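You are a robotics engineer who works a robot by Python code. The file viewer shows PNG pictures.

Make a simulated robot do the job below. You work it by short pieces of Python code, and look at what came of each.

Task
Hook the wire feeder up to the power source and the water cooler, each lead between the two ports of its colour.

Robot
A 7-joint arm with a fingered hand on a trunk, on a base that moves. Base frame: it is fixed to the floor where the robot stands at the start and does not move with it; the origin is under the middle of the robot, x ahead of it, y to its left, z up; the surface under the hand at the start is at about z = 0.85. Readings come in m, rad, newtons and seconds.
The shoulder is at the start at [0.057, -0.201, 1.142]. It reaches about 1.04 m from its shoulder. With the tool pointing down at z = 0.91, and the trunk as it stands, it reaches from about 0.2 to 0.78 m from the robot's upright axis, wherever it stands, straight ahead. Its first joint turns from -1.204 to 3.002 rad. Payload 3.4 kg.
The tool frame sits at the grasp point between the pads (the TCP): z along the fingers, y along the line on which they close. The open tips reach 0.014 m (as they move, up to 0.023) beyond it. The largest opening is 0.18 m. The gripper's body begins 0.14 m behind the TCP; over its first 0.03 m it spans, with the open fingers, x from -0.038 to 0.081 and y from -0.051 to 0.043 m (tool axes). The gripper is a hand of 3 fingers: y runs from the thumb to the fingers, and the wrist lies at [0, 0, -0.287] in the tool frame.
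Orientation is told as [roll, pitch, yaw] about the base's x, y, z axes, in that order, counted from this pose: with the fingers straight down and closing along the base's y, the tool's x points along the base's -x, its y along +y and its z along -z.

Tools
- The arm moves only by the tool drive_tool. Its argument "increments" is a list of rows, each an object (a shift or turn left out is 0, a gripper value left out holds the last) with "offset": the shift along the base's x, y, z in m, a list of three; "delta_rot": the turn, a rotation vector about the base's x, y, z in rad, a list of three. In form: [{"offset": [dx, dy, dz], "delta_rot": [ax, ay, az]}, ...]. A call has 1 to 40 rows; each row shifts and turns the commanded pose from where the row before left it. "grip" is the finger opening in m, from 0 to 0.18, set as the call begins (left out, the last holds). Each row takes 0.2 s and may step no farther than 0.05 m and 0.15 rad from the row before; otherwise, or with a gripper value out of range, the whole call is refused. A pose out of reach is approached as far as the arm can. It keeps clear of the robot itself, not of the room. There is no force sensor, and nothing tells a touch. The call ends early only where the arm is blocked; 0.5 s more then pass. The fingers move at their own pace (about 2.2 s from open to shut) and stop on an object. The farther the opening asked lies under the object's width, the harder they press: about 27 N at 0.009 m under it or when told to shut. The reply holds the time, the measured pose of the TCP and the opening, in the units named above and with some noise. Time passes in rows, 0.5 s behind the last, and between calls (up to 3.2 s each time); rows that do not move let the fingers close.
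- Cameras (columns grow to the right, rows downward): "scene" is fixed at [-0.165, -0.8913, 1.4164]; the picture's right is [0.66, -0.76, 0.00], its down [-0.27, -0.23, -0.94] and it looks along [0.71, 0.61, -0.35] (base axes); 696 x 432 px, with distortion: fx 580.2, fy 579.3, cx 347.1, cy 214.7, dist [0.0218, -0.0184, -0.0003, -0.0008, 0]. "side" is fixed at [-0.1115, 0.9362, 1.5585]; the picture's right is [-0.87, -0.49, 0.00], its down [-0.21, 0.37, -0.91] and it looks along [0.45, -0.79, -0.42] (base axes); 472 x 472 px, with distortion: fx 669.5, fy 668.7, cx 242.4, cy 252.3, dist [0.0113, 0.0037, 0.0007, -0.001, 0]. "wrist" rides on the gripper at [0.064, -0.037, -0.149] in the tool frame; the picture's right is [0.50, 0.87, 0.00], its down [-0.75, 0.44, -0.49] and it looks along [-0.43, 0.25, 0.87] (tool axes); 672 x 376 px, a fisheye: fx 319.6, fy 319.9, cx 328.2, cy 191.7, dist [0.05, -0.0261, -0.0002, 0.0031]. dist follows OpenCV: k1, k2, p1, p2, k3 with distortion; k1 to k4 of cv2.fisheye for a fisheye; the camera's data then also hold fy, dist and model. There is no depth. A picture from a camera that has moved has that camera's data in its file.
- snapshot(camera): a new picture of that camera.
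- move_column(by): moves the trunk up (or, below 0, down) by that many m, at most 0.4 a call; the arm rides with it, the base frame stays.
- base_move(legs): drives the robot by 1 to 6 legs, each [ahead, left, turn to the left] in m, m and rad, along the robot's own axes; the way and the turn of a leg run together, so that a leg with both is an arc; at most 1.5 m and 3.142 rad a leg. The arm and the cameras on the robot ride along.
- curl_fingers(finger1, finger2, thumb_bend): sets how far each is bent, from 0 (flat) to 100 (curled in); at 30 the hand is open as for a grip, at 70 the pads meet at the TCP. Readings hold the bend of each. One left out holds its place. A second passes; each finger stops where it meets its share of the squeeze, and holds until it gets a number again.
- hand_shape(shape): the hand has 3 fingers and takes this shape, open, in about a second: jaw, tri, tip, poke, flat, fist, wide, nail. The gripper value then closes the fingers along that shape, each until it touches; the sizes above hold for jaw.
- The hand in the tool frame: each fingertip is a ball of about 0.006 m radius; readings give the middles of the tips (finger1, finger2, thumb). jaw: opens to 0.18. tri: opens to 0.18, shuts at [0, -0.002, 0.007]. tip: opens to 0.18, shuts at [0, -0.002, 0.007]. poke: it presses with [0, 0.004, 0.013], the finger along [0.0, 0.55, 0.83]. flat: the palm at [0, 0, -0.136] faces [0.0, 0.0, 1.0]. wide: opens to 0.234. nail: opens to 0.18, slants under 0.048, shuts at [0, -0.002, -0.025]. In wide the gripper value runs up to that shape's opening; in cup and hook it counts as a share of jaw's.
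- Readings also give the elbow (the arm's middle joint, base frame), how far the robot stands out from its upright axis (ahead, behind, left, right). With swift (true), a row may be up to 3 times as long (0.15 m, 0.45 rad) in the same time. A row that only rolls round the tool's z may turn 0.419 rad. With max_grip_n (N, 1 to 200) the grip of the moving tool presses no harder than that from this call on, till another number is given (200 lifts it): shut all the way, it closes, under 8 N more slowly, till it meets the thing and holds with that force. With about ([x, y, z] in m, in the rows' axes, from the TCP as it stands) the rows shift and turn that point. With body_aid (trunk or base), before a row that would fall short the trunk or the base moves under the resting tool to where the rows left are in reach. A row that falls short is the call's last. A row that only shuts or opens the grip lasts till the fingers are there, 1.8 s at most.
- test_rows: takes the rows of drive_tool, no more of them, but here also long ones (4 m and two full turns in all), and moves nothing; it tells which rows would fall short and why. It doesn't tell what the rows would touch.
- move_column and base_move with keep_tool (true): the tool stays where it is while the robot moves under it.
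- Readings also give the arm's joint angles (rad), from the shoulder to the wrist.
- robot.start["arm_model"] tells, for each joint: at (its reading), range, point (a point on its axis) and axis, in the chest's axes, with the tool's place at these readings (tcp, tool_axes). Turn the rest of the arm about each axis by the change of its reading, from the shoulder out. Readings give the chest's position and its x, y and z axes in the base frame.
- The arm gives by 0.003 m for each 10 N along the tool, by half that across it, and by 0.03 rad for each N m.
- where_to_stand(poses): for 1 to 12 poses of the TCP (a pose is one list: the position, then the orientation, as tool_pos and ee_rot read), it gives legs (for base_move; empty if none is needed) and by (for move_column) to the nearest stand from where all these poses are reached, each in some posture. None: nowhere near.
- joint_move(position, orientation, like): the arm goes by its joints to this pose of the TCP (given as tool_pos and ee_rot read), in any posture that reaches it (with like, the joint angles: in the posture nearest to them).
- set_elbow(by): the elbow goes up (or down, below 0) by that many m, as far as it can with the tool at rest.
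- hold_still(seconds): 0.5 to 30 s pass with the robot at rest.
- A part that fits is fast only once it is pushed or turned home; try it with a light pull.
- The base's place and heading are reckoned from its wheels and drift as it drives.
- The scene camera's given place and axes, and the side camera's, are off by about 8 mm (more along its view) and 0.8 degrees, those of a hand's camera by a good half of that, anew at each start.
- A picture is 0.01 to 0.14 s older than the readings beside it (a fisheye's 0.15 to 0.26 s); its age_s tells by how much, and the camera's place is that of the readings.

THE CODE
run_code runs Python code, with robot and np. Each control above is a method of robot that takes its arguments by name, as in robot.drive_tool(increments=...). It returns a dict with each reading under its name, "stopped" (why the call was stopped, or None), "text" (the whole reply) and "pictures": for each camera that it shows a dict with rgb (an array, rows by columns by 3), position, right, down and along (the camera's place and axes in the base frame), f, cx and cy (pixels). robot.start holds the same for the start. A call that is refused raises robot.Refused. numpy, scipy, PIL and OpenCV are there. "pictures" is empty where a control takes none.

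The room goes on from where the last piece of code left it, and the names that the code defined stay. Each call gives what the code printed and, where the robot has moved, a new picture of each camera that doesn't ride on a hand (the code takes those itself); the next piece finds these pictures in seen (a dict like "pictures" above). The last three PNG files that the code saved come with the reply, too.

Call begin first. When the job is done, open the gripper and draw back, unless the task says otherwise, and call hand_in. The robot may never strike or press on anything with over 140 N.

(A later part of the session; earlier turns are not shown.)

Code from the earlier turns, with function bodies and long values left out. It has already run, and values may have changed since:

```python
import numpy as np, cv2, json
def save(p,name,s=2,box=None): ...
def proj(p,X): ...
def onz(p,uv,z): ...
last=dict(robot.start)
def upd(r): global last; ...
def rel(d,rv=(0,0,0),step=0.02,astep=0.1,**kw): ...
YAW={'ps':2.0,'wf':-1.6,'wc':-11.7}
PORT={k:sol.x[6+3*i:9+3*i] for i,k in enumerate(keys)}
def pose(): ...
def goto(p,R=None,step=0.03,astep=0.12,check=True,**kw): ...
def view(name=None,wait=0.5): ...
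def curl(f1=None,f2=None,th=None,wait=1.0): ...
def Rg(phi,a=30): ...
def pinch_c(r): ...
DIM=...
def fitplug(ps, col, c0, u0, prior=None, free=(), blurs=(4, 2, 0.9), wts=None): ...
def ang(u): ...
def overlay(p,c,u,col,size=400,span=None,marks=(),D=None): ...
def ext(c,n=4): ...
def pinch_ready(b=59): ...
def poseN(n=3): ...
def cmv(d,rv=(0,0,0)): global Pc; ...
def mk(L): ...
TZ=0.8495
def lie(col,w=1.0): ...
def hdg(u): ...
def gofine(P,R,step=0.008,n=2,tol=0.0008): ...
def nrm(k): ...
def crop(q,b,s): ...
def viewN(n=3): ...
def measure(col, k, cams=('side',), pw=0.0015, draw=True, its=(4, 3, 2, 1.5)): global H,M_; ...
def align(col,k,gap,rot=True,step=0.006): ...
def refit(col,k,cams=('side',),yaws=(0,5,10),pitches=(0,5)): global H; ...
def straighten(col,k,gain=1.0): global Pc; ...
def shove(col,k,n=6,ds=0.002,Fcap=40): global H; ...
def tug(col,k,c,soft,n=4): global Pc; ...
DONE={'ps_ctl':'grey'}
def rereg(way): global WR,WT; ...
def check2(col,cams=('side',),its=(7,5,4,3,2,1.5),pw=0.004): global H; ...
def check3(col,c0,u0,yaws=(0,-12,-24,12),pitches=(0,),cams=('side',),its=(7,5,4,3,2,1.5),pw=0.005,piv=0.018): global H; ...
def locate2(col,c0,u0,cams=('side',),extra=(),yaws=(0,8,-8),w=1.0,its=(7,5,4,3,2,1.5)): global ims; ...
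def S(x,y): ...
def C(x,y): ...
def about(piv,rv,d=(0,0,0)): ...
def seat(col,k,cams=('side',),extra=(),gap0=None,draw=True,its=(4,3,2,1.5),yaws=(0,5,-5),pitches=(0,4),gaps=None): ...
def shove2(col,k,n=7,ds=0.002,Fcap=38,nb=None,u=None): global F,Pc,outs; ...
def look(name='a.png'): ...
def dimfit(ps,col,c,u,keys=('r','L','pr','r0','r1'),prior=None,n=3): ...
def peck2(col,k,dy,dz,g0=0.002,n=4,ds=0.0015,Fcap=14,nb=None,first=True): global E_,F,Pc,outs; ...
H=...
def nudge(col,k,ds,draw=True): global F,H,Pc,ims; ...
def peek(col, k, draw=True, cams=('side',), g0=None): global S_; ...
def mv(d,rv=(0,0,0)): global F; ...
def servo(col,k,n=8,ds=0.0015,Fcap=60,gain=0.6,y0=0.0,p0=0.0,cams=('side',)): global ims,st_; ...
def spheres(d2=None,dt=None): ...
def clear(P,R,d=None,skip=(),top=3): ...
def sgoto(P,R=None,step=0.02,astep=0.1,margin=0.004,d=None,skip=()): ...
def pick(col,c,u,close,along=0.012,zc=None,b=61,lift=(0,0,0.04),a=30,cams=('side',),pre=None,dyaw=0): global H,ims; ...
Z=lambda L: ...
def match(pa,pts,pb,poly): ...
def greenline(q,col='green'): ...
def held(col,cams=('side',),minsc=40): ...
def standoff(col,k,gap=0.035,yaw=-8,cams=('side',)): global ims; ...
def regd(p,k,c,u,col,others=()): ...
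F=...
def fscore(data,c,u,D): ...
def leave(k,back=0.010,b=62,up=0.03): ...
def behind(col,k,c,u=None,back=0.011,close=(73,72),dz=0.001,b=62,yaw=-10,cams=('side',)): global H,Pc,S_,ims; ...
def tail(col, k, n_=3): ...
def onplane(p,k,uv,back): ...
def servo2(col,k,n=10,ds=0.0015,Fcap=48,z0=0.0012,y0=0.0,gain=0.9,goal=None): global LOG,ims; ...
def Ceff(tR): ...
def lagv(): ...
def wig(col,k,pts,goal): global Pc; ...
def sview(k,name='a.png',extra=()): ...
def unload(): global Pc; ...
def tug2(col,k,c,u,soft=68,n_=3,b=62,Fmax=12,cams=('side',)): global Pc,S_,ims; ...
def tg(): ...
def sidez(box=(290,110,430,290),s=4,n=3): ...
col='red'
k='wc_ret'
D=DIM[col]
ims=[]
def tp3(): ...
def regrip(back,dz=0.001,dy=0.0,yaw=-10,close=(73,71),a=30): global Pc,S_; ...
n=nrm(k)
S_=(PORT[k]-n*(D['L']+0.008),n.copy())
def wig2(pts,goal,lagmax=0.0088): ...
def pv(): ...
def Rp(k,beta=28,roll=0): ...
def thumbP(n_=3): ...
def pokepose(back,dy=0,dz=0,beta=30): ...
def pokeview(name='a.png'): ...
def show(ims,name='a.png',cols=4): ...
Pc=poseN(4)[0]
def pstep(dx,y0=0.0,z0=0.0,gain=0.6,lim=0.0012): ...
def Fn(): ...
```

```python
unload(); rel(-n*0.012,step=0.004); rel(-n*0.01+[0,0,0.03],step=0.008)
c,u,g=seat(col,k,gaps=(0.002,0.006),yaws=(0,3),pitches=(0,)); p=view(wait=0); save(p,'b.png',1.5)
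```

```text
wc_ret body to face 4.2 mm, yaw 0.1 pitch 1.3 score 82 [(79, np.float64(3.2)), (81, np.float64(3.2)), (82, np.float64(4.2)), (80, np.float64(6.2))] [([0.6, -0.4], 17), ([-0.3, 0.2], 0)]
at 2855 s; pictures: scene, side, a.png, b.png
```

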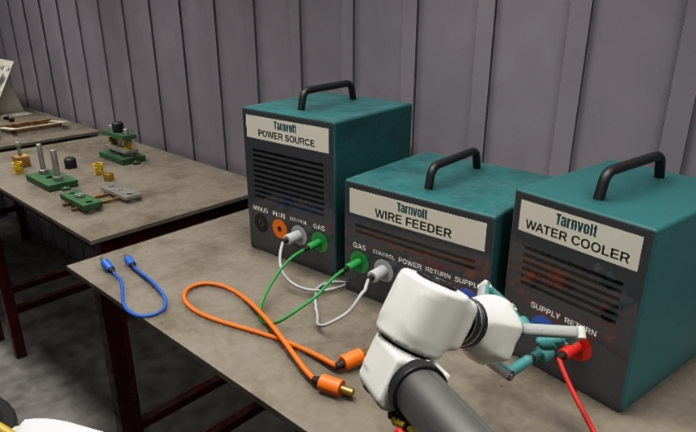

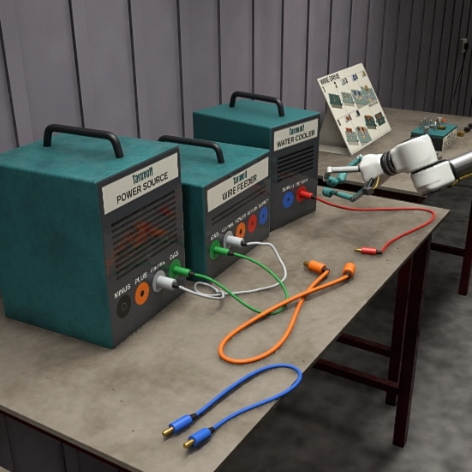

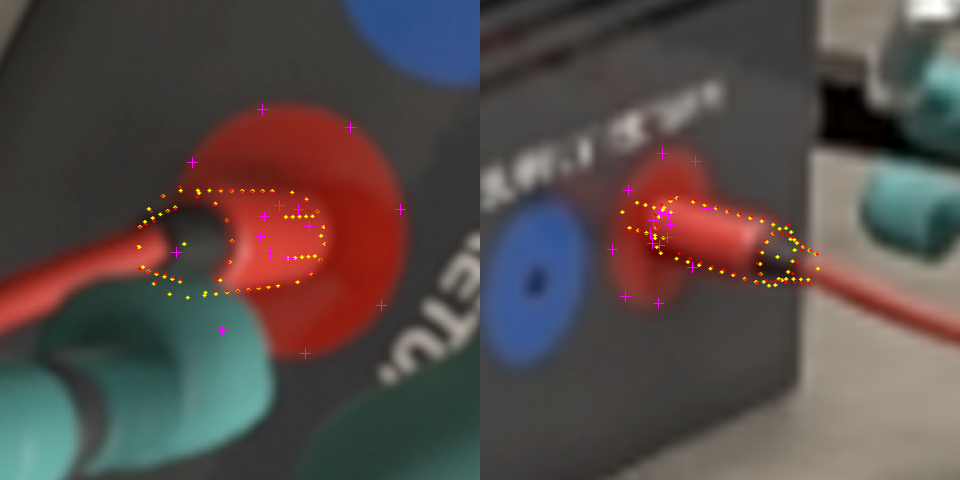

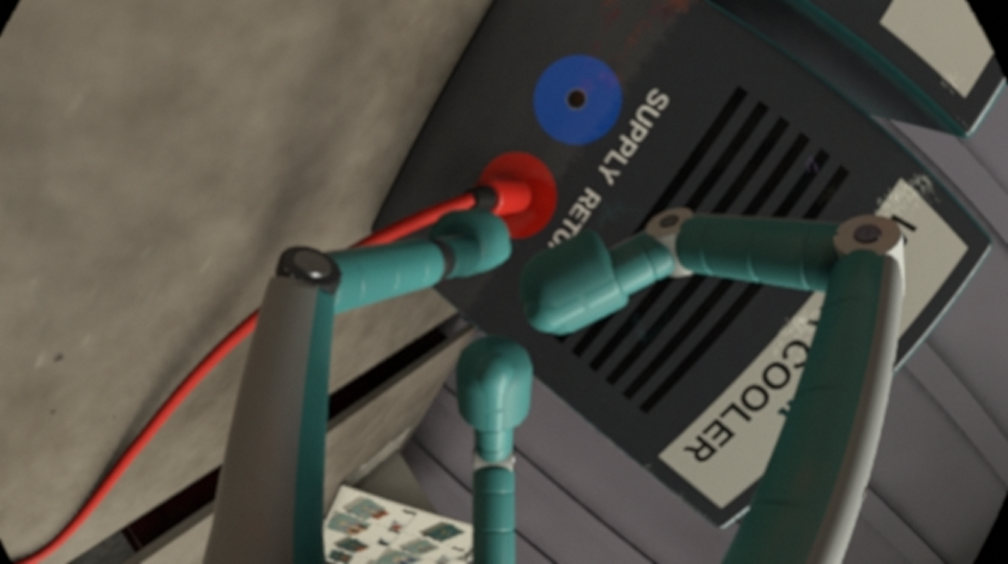

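```python
def topinch(k,back=0.15,up=0.09):
    n=nrm(k); P0=PORT[k]-n*back+[0,0,up]; goto(P0,pose()[1],step=0.012); goto(P0,Rg(YAW[k[:2]]-10,30),step=0.015)
    upd(robot.hand_shape(shape='jaw')); pinch_ready(60); print(last['shape'],last['bend'],tg(),last['elbow'])
topinch(k)
def seat3(col,k,cams=('side',),yaws=(-45,35),gaps=(0.002,0.005)):
    n=nrm(k); vs=[]
    for y in yaws:
        R=Rg(YAW[k[:2]]+y,20); sgoto(PORT[k]-n*0.062+[0,0,0.05],R,step=0.012); vs.append(viewN(3))
    sgoto(PORT[k]-n*0.055+[0,0,0.045],Rg(YAW[k[:2]]-5,22),step=0.012)
    return seat(col,k,cams=cams,extra=vs,gaps=gaps,yaws=(0,),pitches=(0,2))
c,u,g=seat3(col,k)
```

```text
fingers [100.0, 60.0, 60.0] (np.float64(50.1), [[-25, 14, 8], [0, -29, 8]]) [0.0741, -0.8403, 1.2151]
goto err [ 0.0031 -0.0015 -0.0004] 0.004 None
Traceback (most recent call last):
  File "code335", line 11, in <module>
    c,u,g=seat3(col,k)
          ~~~~~^^^^^^^
  File "code335", line 9, in seat3
    sgoto(PORT[k]-n*0.055+[0,0,0.045],Rg(YAW[k[:2]]-5,22),step=0.012)
    ~~~~~^^^^^^^^^^^^^^^^^^^^^^^^^^^^^^^^^^^^^^^^^^^^^^^^^^^^^^^^^^^^
  File "code245", line 24, in sgoto
    if w[0]<min(margin,c0-0.001): raise Short('too near: %s'%(w,))
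                                  ^^^^^^^^^^^^^^^^^^^^^^^^^^^^^^^^
Short: too near: (0.0029, 'f2k', 'wc')
at 2875 s; pictures: scene, side
```

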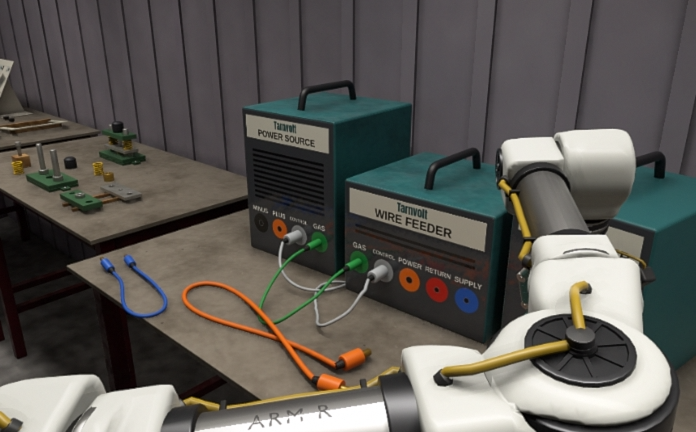

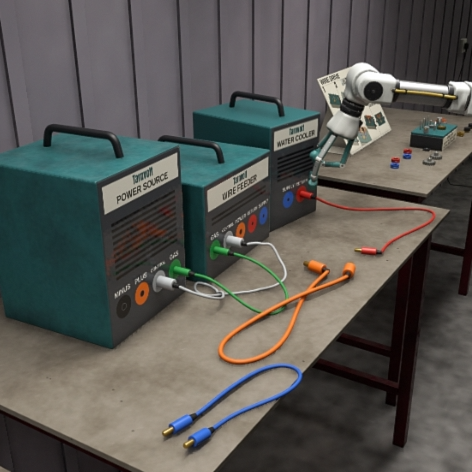

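```python
print(clear(*pose()))
c,u,g=seat(col,k,gaps=(0.001,0.003,0.006),yaws=(0,),pitches=(0,2)); p=viewN(3); m=proj(p,PORT[k]-n*0.02).round().astype(int); save(p,'b.png',7,(m[0]-60,m[1]-50,m[0]+60,m[1]+50))
def seat3(col,k,cams=('side',),yaws=(35,),gaps=(0.001,0.003,0.006)):
    n=nrm(k); vs=[]
    for y in yaws:
        R=Rg(YAW[k[:2]]+y,22); sgoto(PORT[k]-n*0.062+[0,0,0.05],R,step=0.012)
    r=seat(col,k,cams=cams,gaps=gaps,yaws=(0,),pitches=(0,2)); p=viewN(3); m=proj(p,PORT[k]-n*0.02).round().astype(int); save(p,'b.png',6,(m[0]-60,m[1]-50,m[0]+60,m[1]+50)); return r
```

```text
[(0.0066, 'thu', 'wc'), (0.0069, 'thk', 'wc'), (0.0088, 'thm', 'wc')]
wc_ret body to face 1.1 mm, yaw 1.4 pitch -3.4 score 74 [(74, np.float64(1.1)), (45, np.float64(28.6)), (70, np.float64(1.9)), (73, np.float64(1.2)), (68, np.float64(8.0)), (70, np.float64(5.4))] [([-1.6, 0.9], -41), ([-0.3, 0.2], 0)]
at 2876 s; pictures: scene, side, a.png, b.png
```

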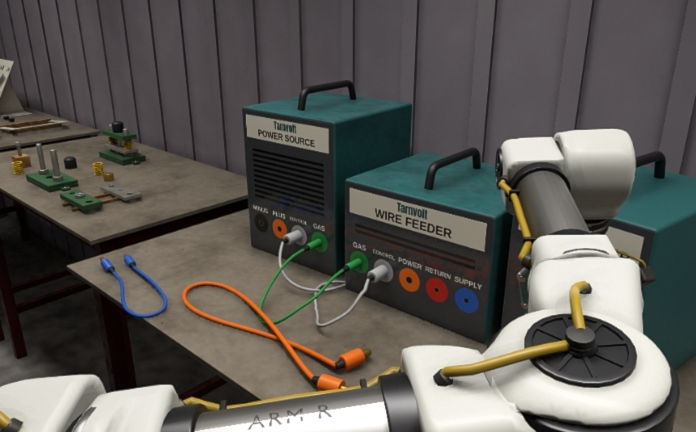

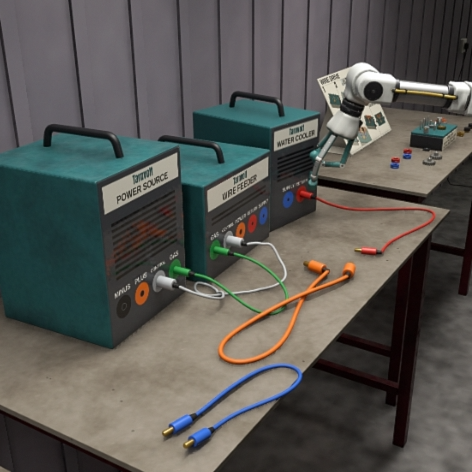

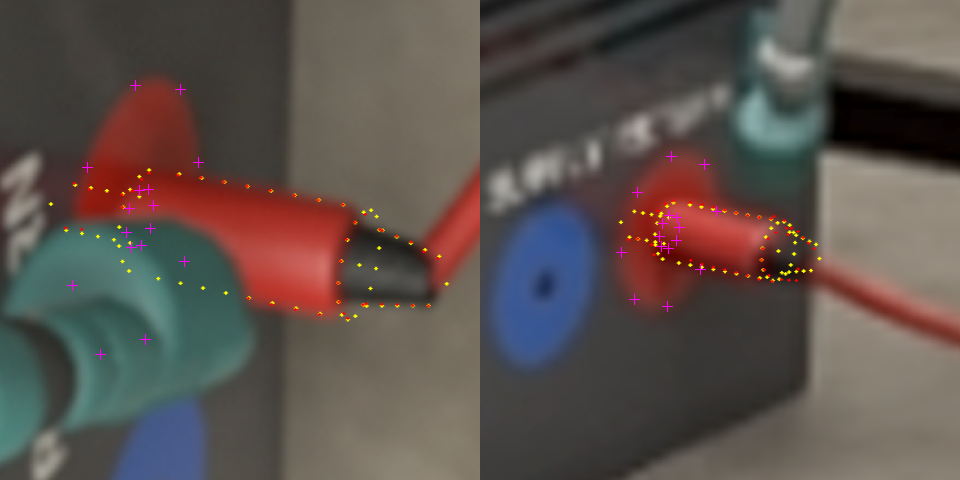

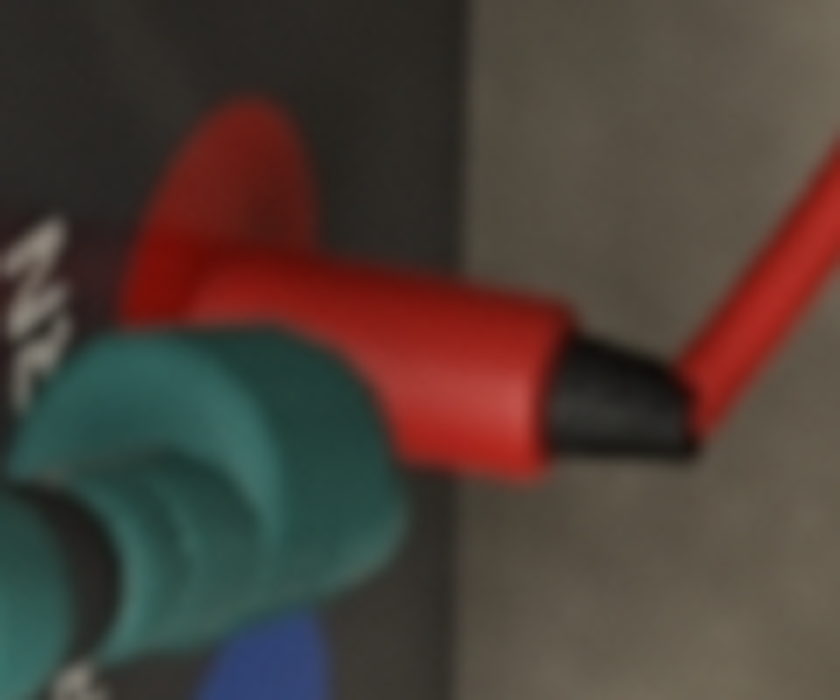

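```python
def seat3(col,k,cams=('side',),gaps=(0.001,0.003,0.006),dy=0.022):
    n=nrm(k); lf=np.cross([0,0,1.],n)
    sgoto(PORT[k]-n*0.064+lf*dy+[0,0,0.045],Rg(YAW[k[:2]]+35,20),step=0.012)
    r=seat(col,k,cams=cams,gaps=gaps,yaws=(0,),pitches=(0,2)); p=viewN(4); m=proj(p,PORT[k]-n*0.02).round().astype(int); save(p,'b.png',6,(m[0]-60,max(0,m[1]-50),m[0]+60,m[1]+50)); return r
c,u,g=seat3(col,k)
```

```text
goto err [-0.0033 -0.0019 -0.0006] 0.004 None
wc_ret body to face 0.9 mm, yaw 0.8 pitch -0.9 score 81 [(80, np.float64(0.9)), (81, np.float64(0.9)), (79, np.float64(1.0)), (80, np.float64(1.0)), (76, np.float64(2.7)), (77, np.float64(2.2))] [([-0.8, 0.8], 15), ([-0.3, 0.2], 0)]
at 2878 s; pictures: scene, side, a.png, b.png
```

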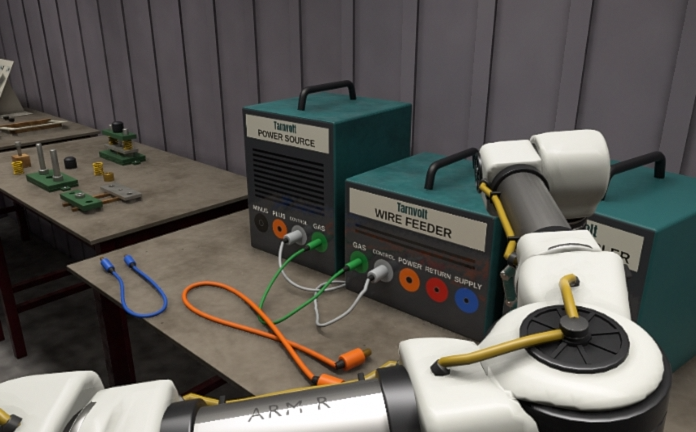

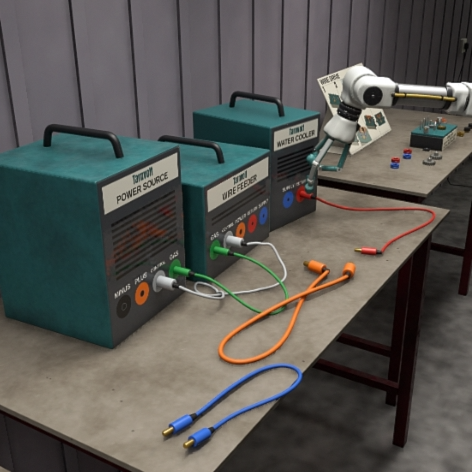

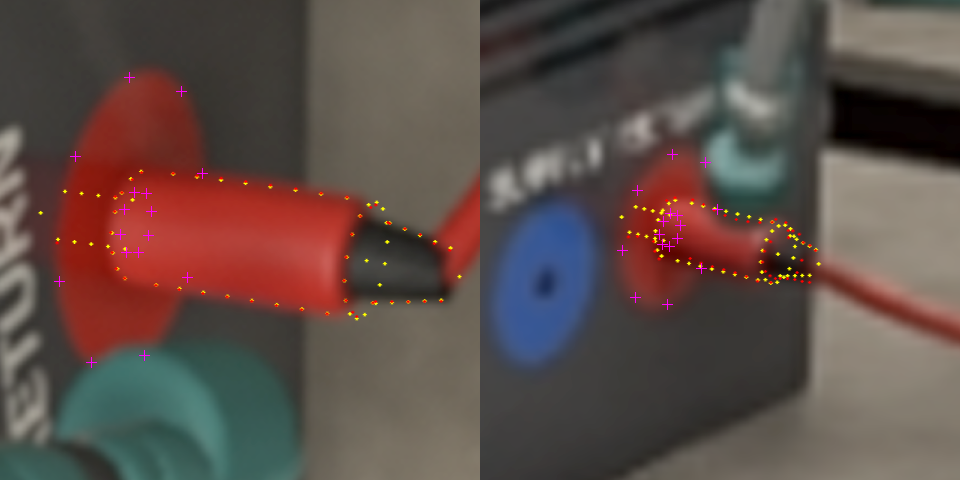

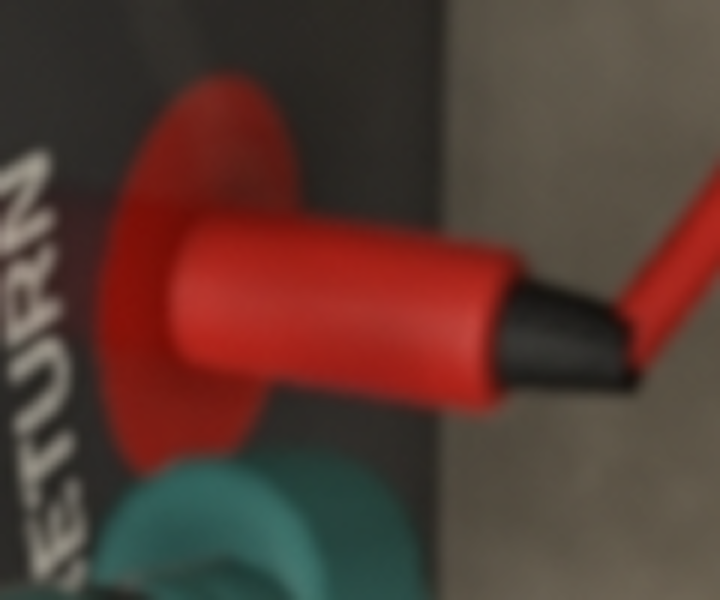

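```python
sgoto(PORT[k]-n*0.075+[0,0,0.05],Rg(YAW[k[:2]]-5,33),step=0.012)
c=PORT[k]-n*(D['L']+0.001); g=tug2(col,k,c,n.copy(),soft=68); leave(k,back=0.004)
c,u,g=seat3(col,k)
```

```text
Traceback (most recent call last):
  File "code338", line 2, in <module>
    c=PORT[k]-n*(D['L']+0.001); g=tug2(col,k,c,n.copy(),soft=68); leave(k,back=0.004)
                                  ~~~~^^^^^^^^^^^^^^^^^^^^^^^^^^
  File "code283", line 4, in tug2
    sgoto(P_+[0,0,0.033],R_,step=0.008,astep=0.08); curl(None,b,b,wait=0.5); print(clear(P_,R_)); sgoto(P_+[0,0,0.01],R_,step=0.006,margin=0.0); gofine(P_,R_,step=0.004,n=1)
    ~~~~~^^^^^^^^^^^^^^^^^^^^^^^^^^^^^^^^^^^^^^^^^
  File "code245", line 24, in sgoto
    if w[0]<min(margin,c0-0.001): raise Short('too near: %s'%(w,))
                                  ^^^^^^^^^^^^^^^^^^^^^^^^^^^^^^^^
Short: too near: (-0.0002, 'f2k', 'wc')
at 2880 s; pictures: scene, side
```

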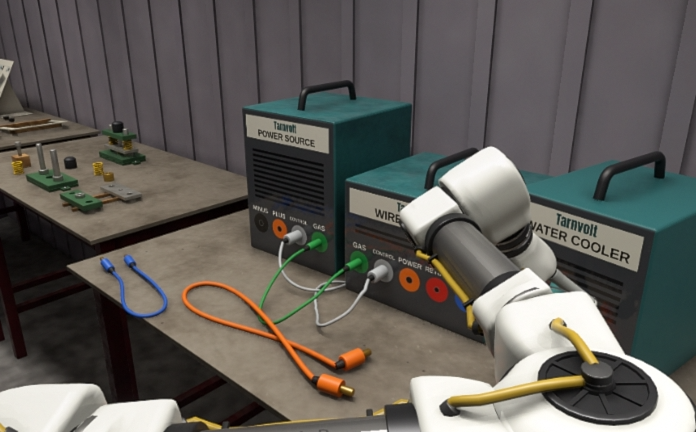

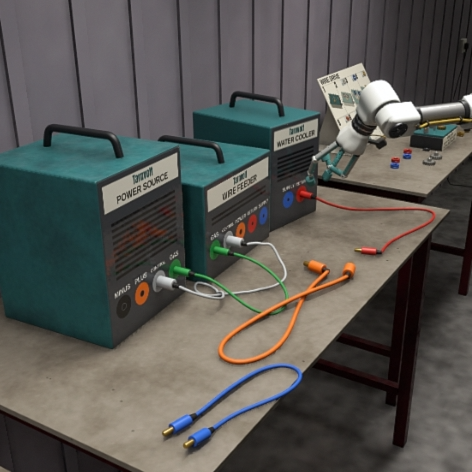

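```python
def tug3(col,k,soft=68,b=63,n_=3,Fmax=14,cams=('side',),along=0.006,yaw=0,a=38):
    global Pc,S_,ims
    n=nrm(k); D=DIM[col]; c=PORT[k]-n*(D['L']+0.001); R_=Rg(YAW[k[:2]]+yaw,a); G=c+n*along+[0,0,-0.0005]; P_=G-R_@pinch_c(D['r'])
    sgoto(P_-n*0.03+[0,0,0.045],R_,step=0.012); curl(None,b,b,wait=0.5)
    sgoto(P_+[0,0,0.03],R_,step=0.008,astep=0.08); print(clear(P_,R_)); sgoto(P_+[0,0,0.01],R_,step=0.006,margin=0.002); gofine(P_,R_,step=0.004,n=1)
    S_=(c,n.copy()); ims=[]
    curl(None,soft,soft); Pc=poseN(4)[0]; print(last['bend'],tp3()); g0,_,_=peek(col,k,cams=cams)
    for i in range(n_):
        mv(-n*0.002); S_=(S_[0]-n*0.001,S_[1]); g,yw,pt=peek(col,k,cams=cams); print(tp3())
        if g>g0+0.003 or F@n<-Fmax: break
    show(ims,'c.png',4); leave(k,back=0.004,b=b); return g
g=tug3(col,k); c,u,g=seat3(col,k)
```

```text
[(0.0071, 'f2c', 'wc'), (0.0079, 'f2k', 'wc'), (0.0183, 'f2m', 'wc')]
[100.0, 66.0, 68.0] [[31.5, 13.1, -4.4], [32.1, -10.7, -2.9]]
short 2.6 yaw -1.9 pitch 1.1 sc 64 [2.6, 2.3, 2.3]
d [-3.2 -0.3  0.6] F [ 6.  4. -1.] [[-11, 10, 9], [0, -12, 6]] short 3.5 yaw -2.1 pitch 1.6 sc 68 [3.5, 3.2, 2.8]
[[34.7, 12.2, -3.8], [34.8, -11.3, -1.1]]
d [-0.8  0.5  0.6] F [-1.  3. -5.] [[-14, 8, 9], [0, -12, 6]] short 2.8 yaw -2.1 pitch 1.2 sc 66 [4.1, 3.1, 2.8]
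[[33.1, 13.2, -1.5], [35.6, -10.9, -0.6]]
d [-0.2  1.  -0.2] F [-11.  -1.  -7.] [[-14, 7, 9], [0, -12, 6]] short 3.8 yaw -2.0 pitch 0.4 sc 68 [3.8, 3.0, 2.9]
[[32.6, 12.7, -1.2], [36.1, -10.0, -0.7]]
leave [(0.0166, 'f2c', 'wc'), (0.0175, 'f2k', 'wc'), (0.0279, 'f2m', 'wc')]
wc_ret body to face 1.0 mm, yaw -0.7 pitch -1.5 score 82 [(82, np.float64(1.0)), (82, np.float64(1.0)), (82, np.float64(1.0)), (81, np.float64(1.1)), (75, np.float64(2.7)), (74, np.float64(3.0))] [([0.3, -0.5], 18), ([-0.3, 0.2], 0)]
at 2903 s; pictures: scene, side, c.png, a.png, b.png
```

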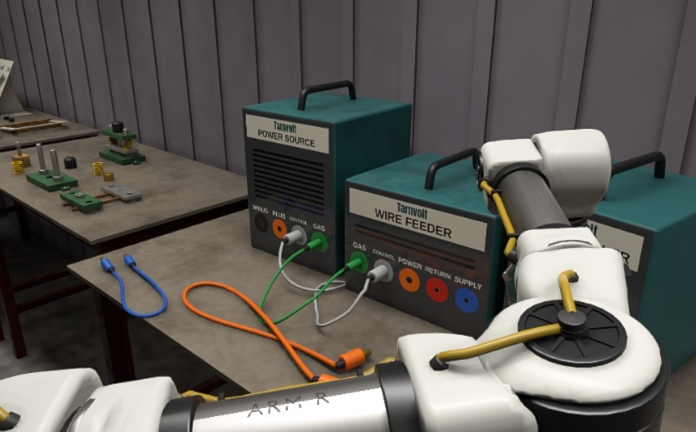

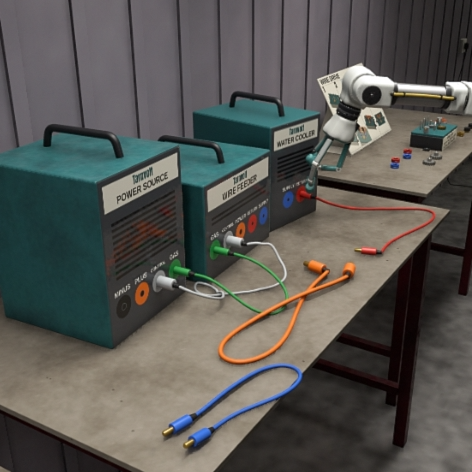

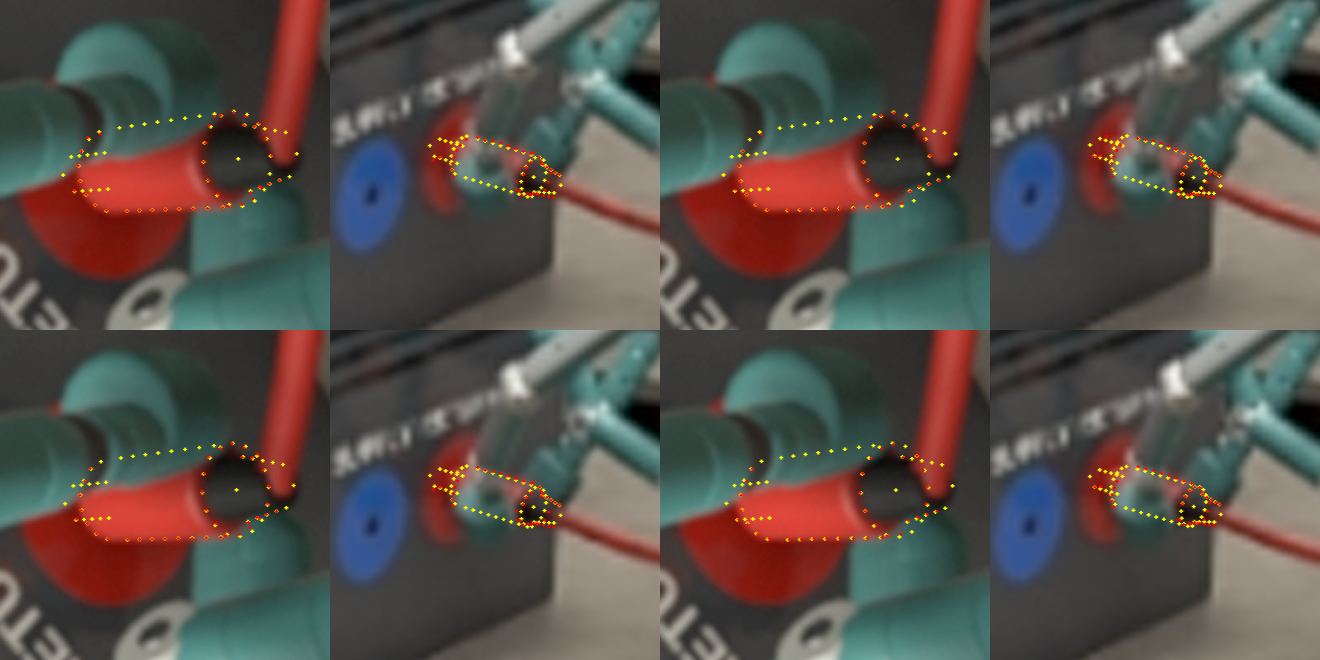

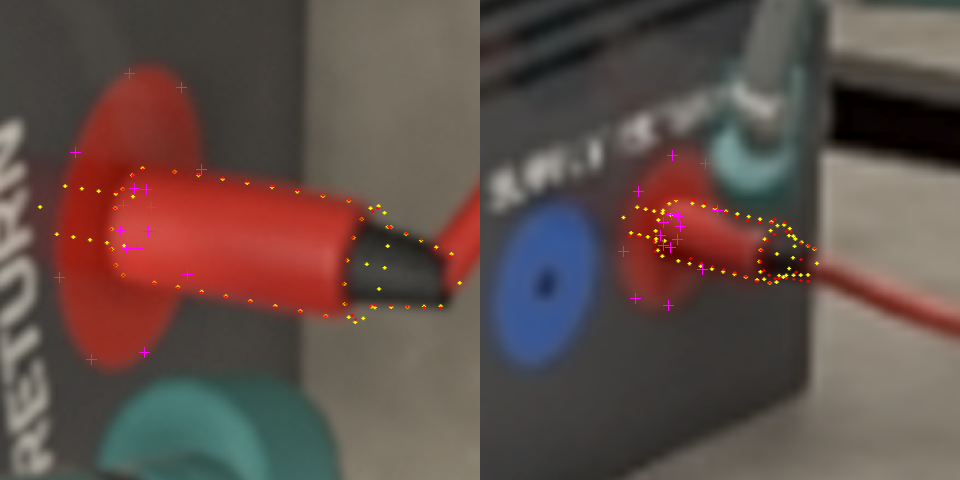

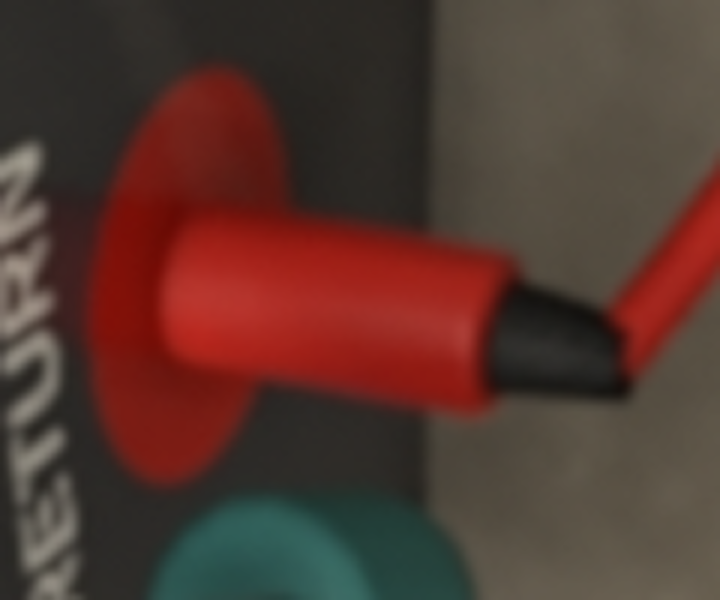

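```python
DONE['wc_ret']='red'
sgoto([0.50,-0.60,0.99],Rg(15,28),step=0.015); sd=ext('side',3)
c0=onz(sd,np.array([377.,249.5]),TZ+0.0085); c1=onz(sd,np.array([357.,247.5]),TZ+0.0085); print(c0,c1,hdg(c1-c0))
sgoto([c0[0]+0.02,c0[1]+0.02,0.935],Rg(10,30),step=0.015); curl(None,59,59,wait=0.5); p=viewN(3)
u0=(c1-c0)/np.linalg.norm(c1-c0); c,u,_=fitplug([p],col,c0,u0,prior=lie(col,2)); print(c,ang(u)); show([overlay(p,c,u,col,500)],'a.png'); save(p,'b.png',1.5)
```

```text
[ 0.3541 -0.5435  0.858 ] [ 0.4021 -0.5314  0.858 ] 14.194547374808476
[ 0.352  -0.5336  0.858 ] [15.2  0.3]
at 2909 s; pictures: scene, side, a.png, b.png
```

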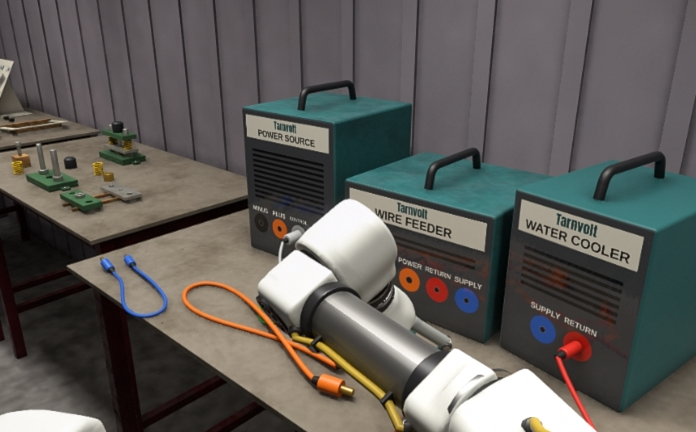

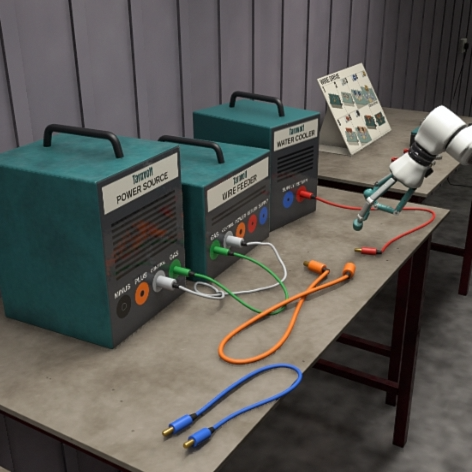

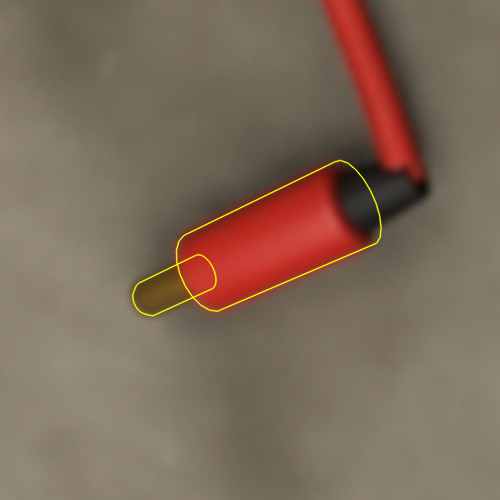

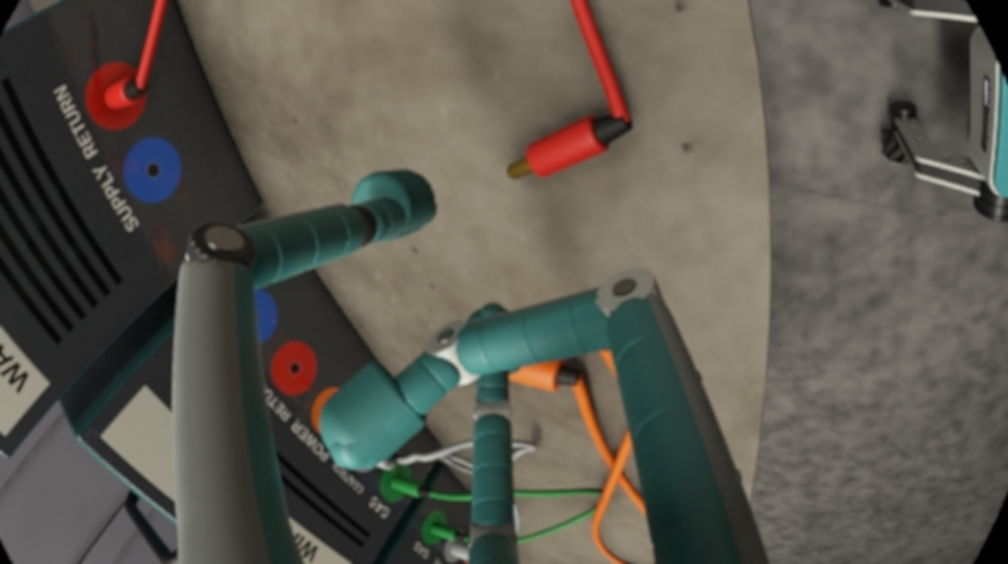

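```python
print(last['elbow'],last['joint angles'])
if last['elbow'][2]<1.12: upd(robot.set_elbow(by=0.08)); print(last['elbow'])
k='wf_ret'; n=nrm(k); lf=np.cross([0,0,1.],n)
p,c,u=pick(col,c,u,(73,72),along=0.012,pre=(66,66),b=60,dyaw=-8,lift=(0,0,0.045)); print(c,ang(u),H,tg())
```

```text
[0.0501, -0.8646, 1.1688] [1.85, 1.14, -1.693, 2.445, 1.133, -1.33, -0.88]
near fit [ 0.3 -0.8  0. ] [15.1  0.4]
tips [[0.3676, -0.5075, 0.864], [0.3741, -0.5568, 0.8639]]
closed [[-9.0, 11.0, 7.0], [-0.0, -12.0, 9.0]] [100.0, 67.0, 69.0]
mask fit [ 0.3493 -0.5364  0.9008] [24.   1.1]
0 0 82 [ 0.3498 -0.5353  0.8985] [23.   2.7]
0 6 83 [ 0.3498 -0.5353  0.8985] [22.9  2.8]
0 -6 80 [ 0.35   -0.5354  0.8991] [23.4  1.3]
score 83 c [ 0.3498 -0.5353  0.8985] ang [22.9  2.8] hand [7.8 3.6 5.9] [-0.877 -0.19   0.442] tips [[-9.0, 11.0, 7.0], [-0.0, -12.0, 9.0]] [100.0, 67.0, 69.0]
along 0.0126
[ 0.3498 -0.5353  0.8985] [22.9  2.8] (array([0.0078, 0.0036, 0.0059]), array([-0.8767, -0.1902,  0.4419])) (np.float64(24.7), [[-9, 11, 7], [0, -12, 9]])
at 2923 s; pictures: scene, side, a.png, b.png
```

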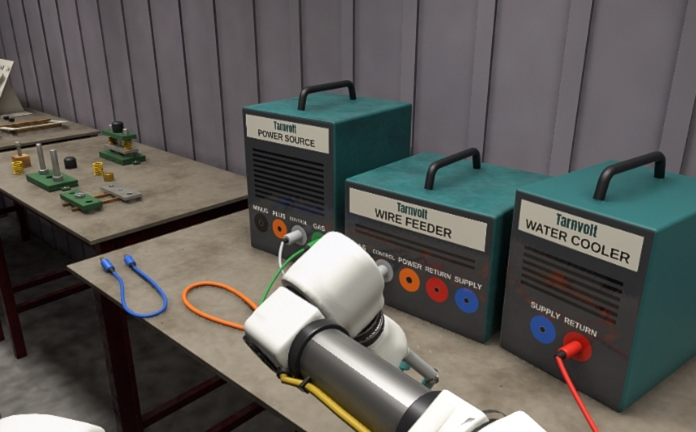

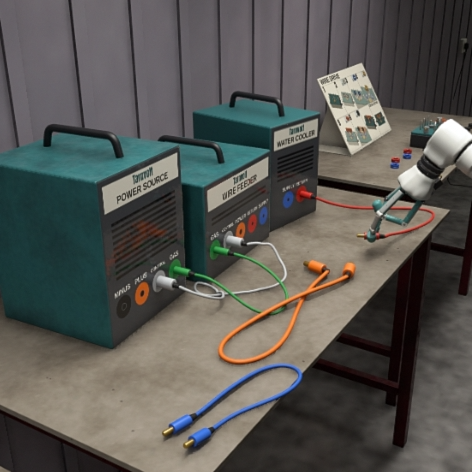

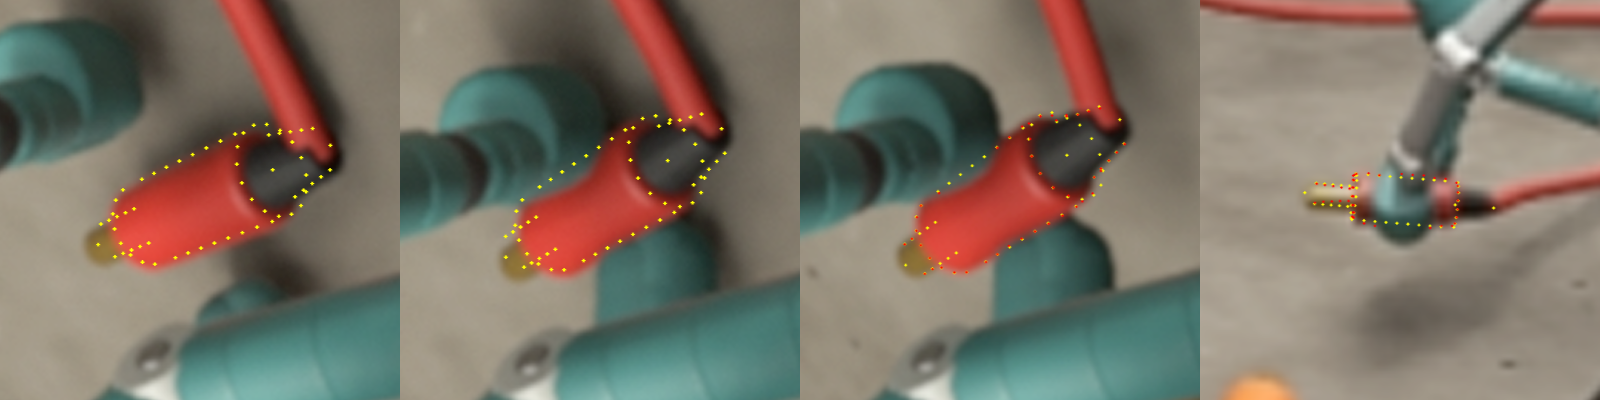

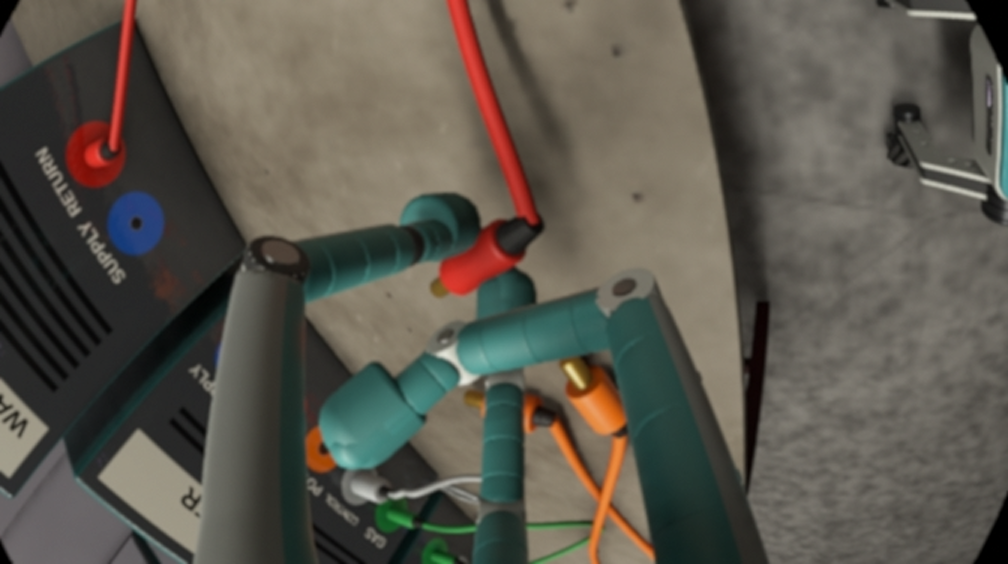

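```python
box=(270,170,450,290)
sgoto([0.39,-0.45,0.96],Rg(0,30),step=0.012); sgoto([0.43,-0.33,0.98],Rg(-5,30),step=0.012); a=crop(ext('side',2),box,4); print(tg())
sgoto([0.51,-0.39,0.935],Rg(-12,30),step=0.012); b=crop(ext('side',2),box,4); print(tg(),last['elbow']); show([a,b],'b.png',2)
standoff(col,k); align(col,k,0.015); measure(col,k); align(col,k,0.006); measure(col,k); show(ims[-6:],'a.png',2); print(tg(),last['elbow'])
```

```text
goto err [-0.0027  0.0006 -0.0016] 0.011 None
(np.float64(24.7), [[-9, 11, 7], [0, -12, 9]])
(np.float64(24.7), [[-9, 11, 7], [0, -12, 9]]) [0.2047, -0.6915, 1.1841]
mask fit [ 0.5086 -0.3891  0.9235] [4.4 3. ]
0 0 75 [ 0.5062 -0.3898  0.9245] [4.4 2.9]
0 6 74 [ 0.5064 -0.3898  0.9244] [4.3 3. ]
0 -6 74 [ 0.5063 -0.3898  0.9246] [4.3 2.7]
score 75 c [ 0.5062 -0.3898  0.9245] ang [4.4 2.9] hand [7.9 3.5 6.2] [-0.881 -0.187  0.435] tips [[-9.0, 11.0, 7.0], [-0.0, -12.0, 9.0]] [100.0, 67.0, 69.0]
tilt 27.1 [(0.0043, 'f2k', 'wf'), (0.0074, 'f2u', 'wf'), (0.0078, 'f2m', 'wf')]
gap 35.3 dy -0.0 dz 1.8 yaw -0.1 pitch 0.5 | hand [9.1 3.  3.8] off [-0.4  1.  -0.3] [([1.4, 0.5], 38), ([-0.2, 0.2], 4)]
gap 17.1 dy -0.3 dz -0.3 yaw -0.1 pitch -0.9 | hand [9.4 2.9 3.3] off [-0.5 -0.1 -0.8] [([0.9, -1.0], 33), ([-0.3, 0.1], 3)]
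gap 7.0 dy -0.3 dz -0.4 yaw -0.2 pitch -0.3 | hand [9.8 2.7 2.3] off [-0.6  0.4 -0.7] [([1.4, -0.6], 28), ([-0.4, 0.2], 3)]
(np.float64(24.7), [[-9, 11, 7], [0, -12, 9]]) [0.2167, -0.6622, 1.1783]
at 2937 s; pictures: scene, side, b.png, a.png
```

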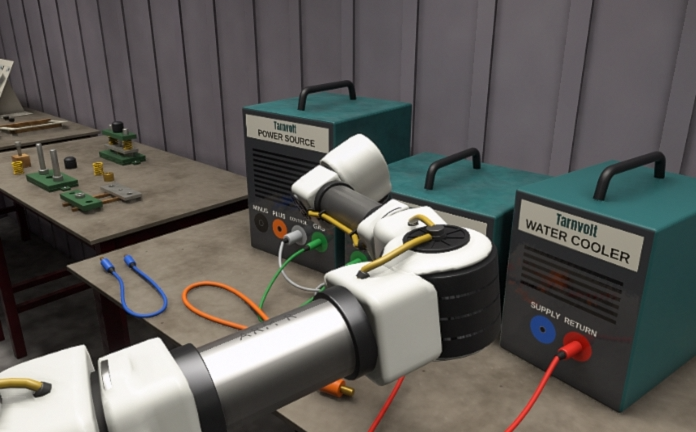

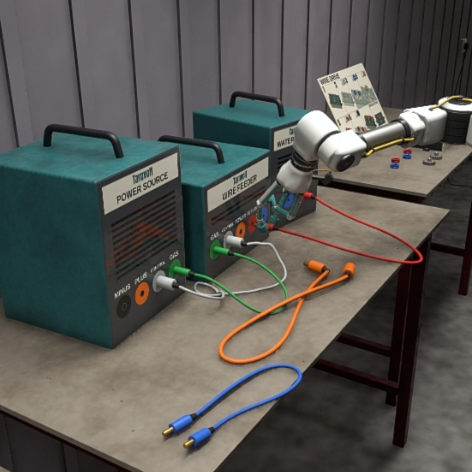

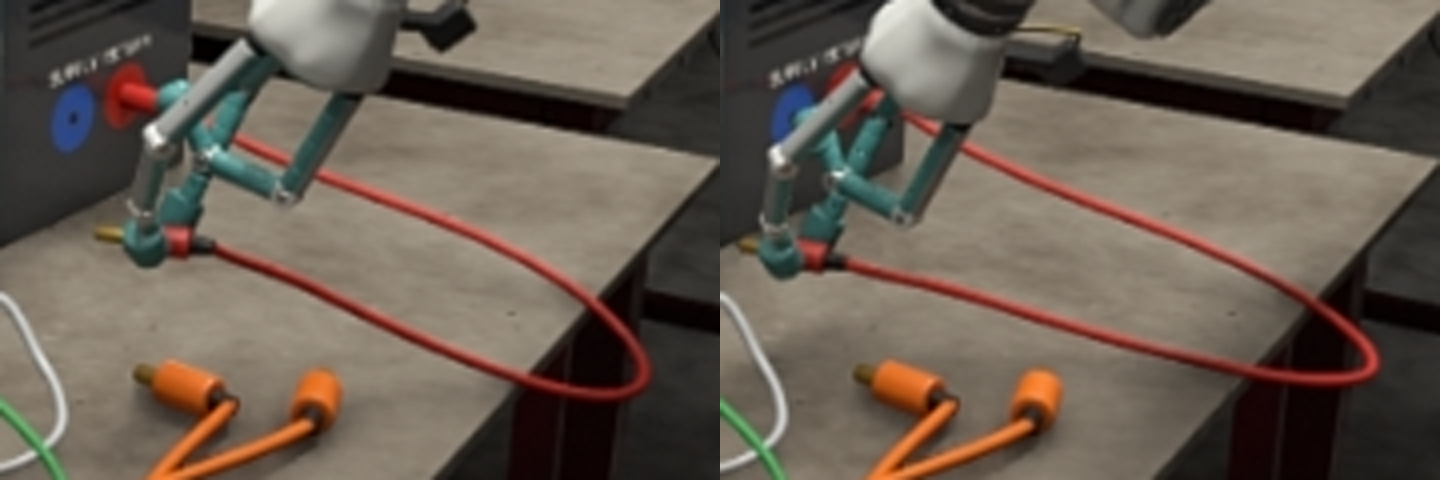

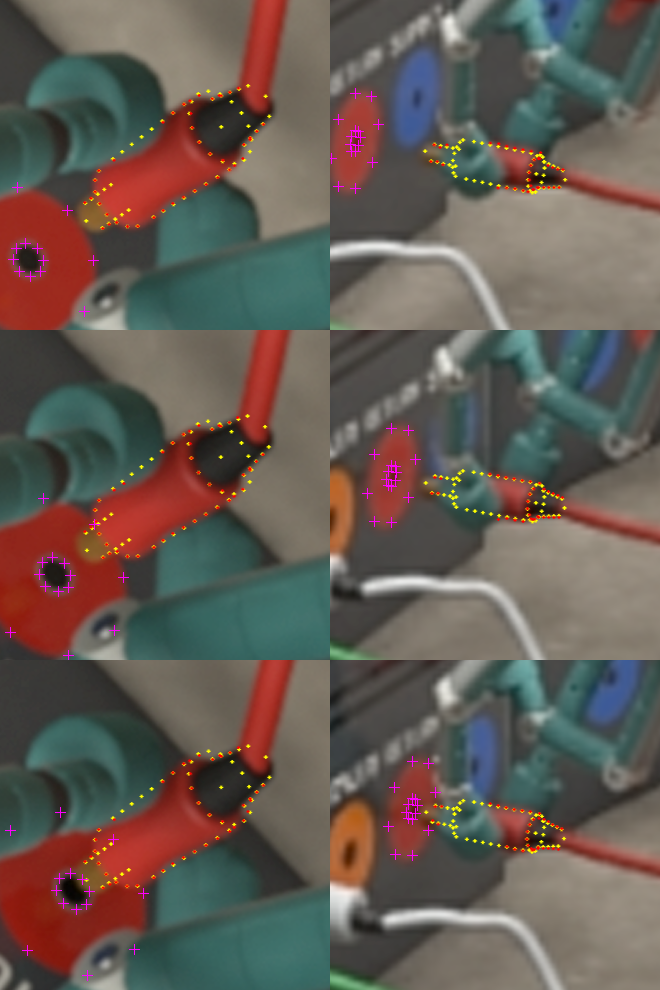

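```python
measure(col,k)
peck2(col,k,0,0.0006,g0=0.004,n=7,Fcap=14)
```

```text
gap 7.1 dy -0.5 dz -0.3 yaw -0.3 pitch -0.5 | hand [9.9 2.7 2.2] off [-0.6  0.5 -0.7] [([1.6, -0.5], 28), ([-0.4, 0.2], 3)]
cmd 0.0 moved 0.1 F [-0.  0.  0.] [[-9, 11, 7], [0, -12, 9]] ([-0.4, 0.8], 25)
cmd 1.5 moved 0.6 F [ 4. -1. -1.] [[-9, 11, 7], [0, -12, 9]] ([1.7, 0.5], 17)
cmd 3.0 moved 3.2 F [-3. -5. -7.] [[-9, 11, 7], [0, -12, 9]] ([-0.0, 2.9], 18)
cmd 4.5 moved 5.8 F [-8. -0. -3.] [[-9, 11, 7], [0, -12, 9]] ([-0.1, 0.6], -41)
cmd 6.0 moved 6.7 F [ -4. -12.   0.] [[-9, 11, 7], [0, -12, 9]] ([2.1, 0.7], -44)
cmd 7.5 moved 6.6 F [ 5. -5.  1.] [[-9, 11, 7], [0, -12, 9]] ([1.8, -0.8], -44)
cmd 9.0 moved 8.4 F [ 3.  2. -1.] [[-8, 11, 7], [0, -12, 9]] ([0.6, -1.0], -44)
cmd 10.5 moved 8.7 F [10.  3.  0.] [[-8, 11, 7], [0, -12, 9]] ([0.5, -1.2], -45)
at 2946 s; pictures: scene, side, a.png
```

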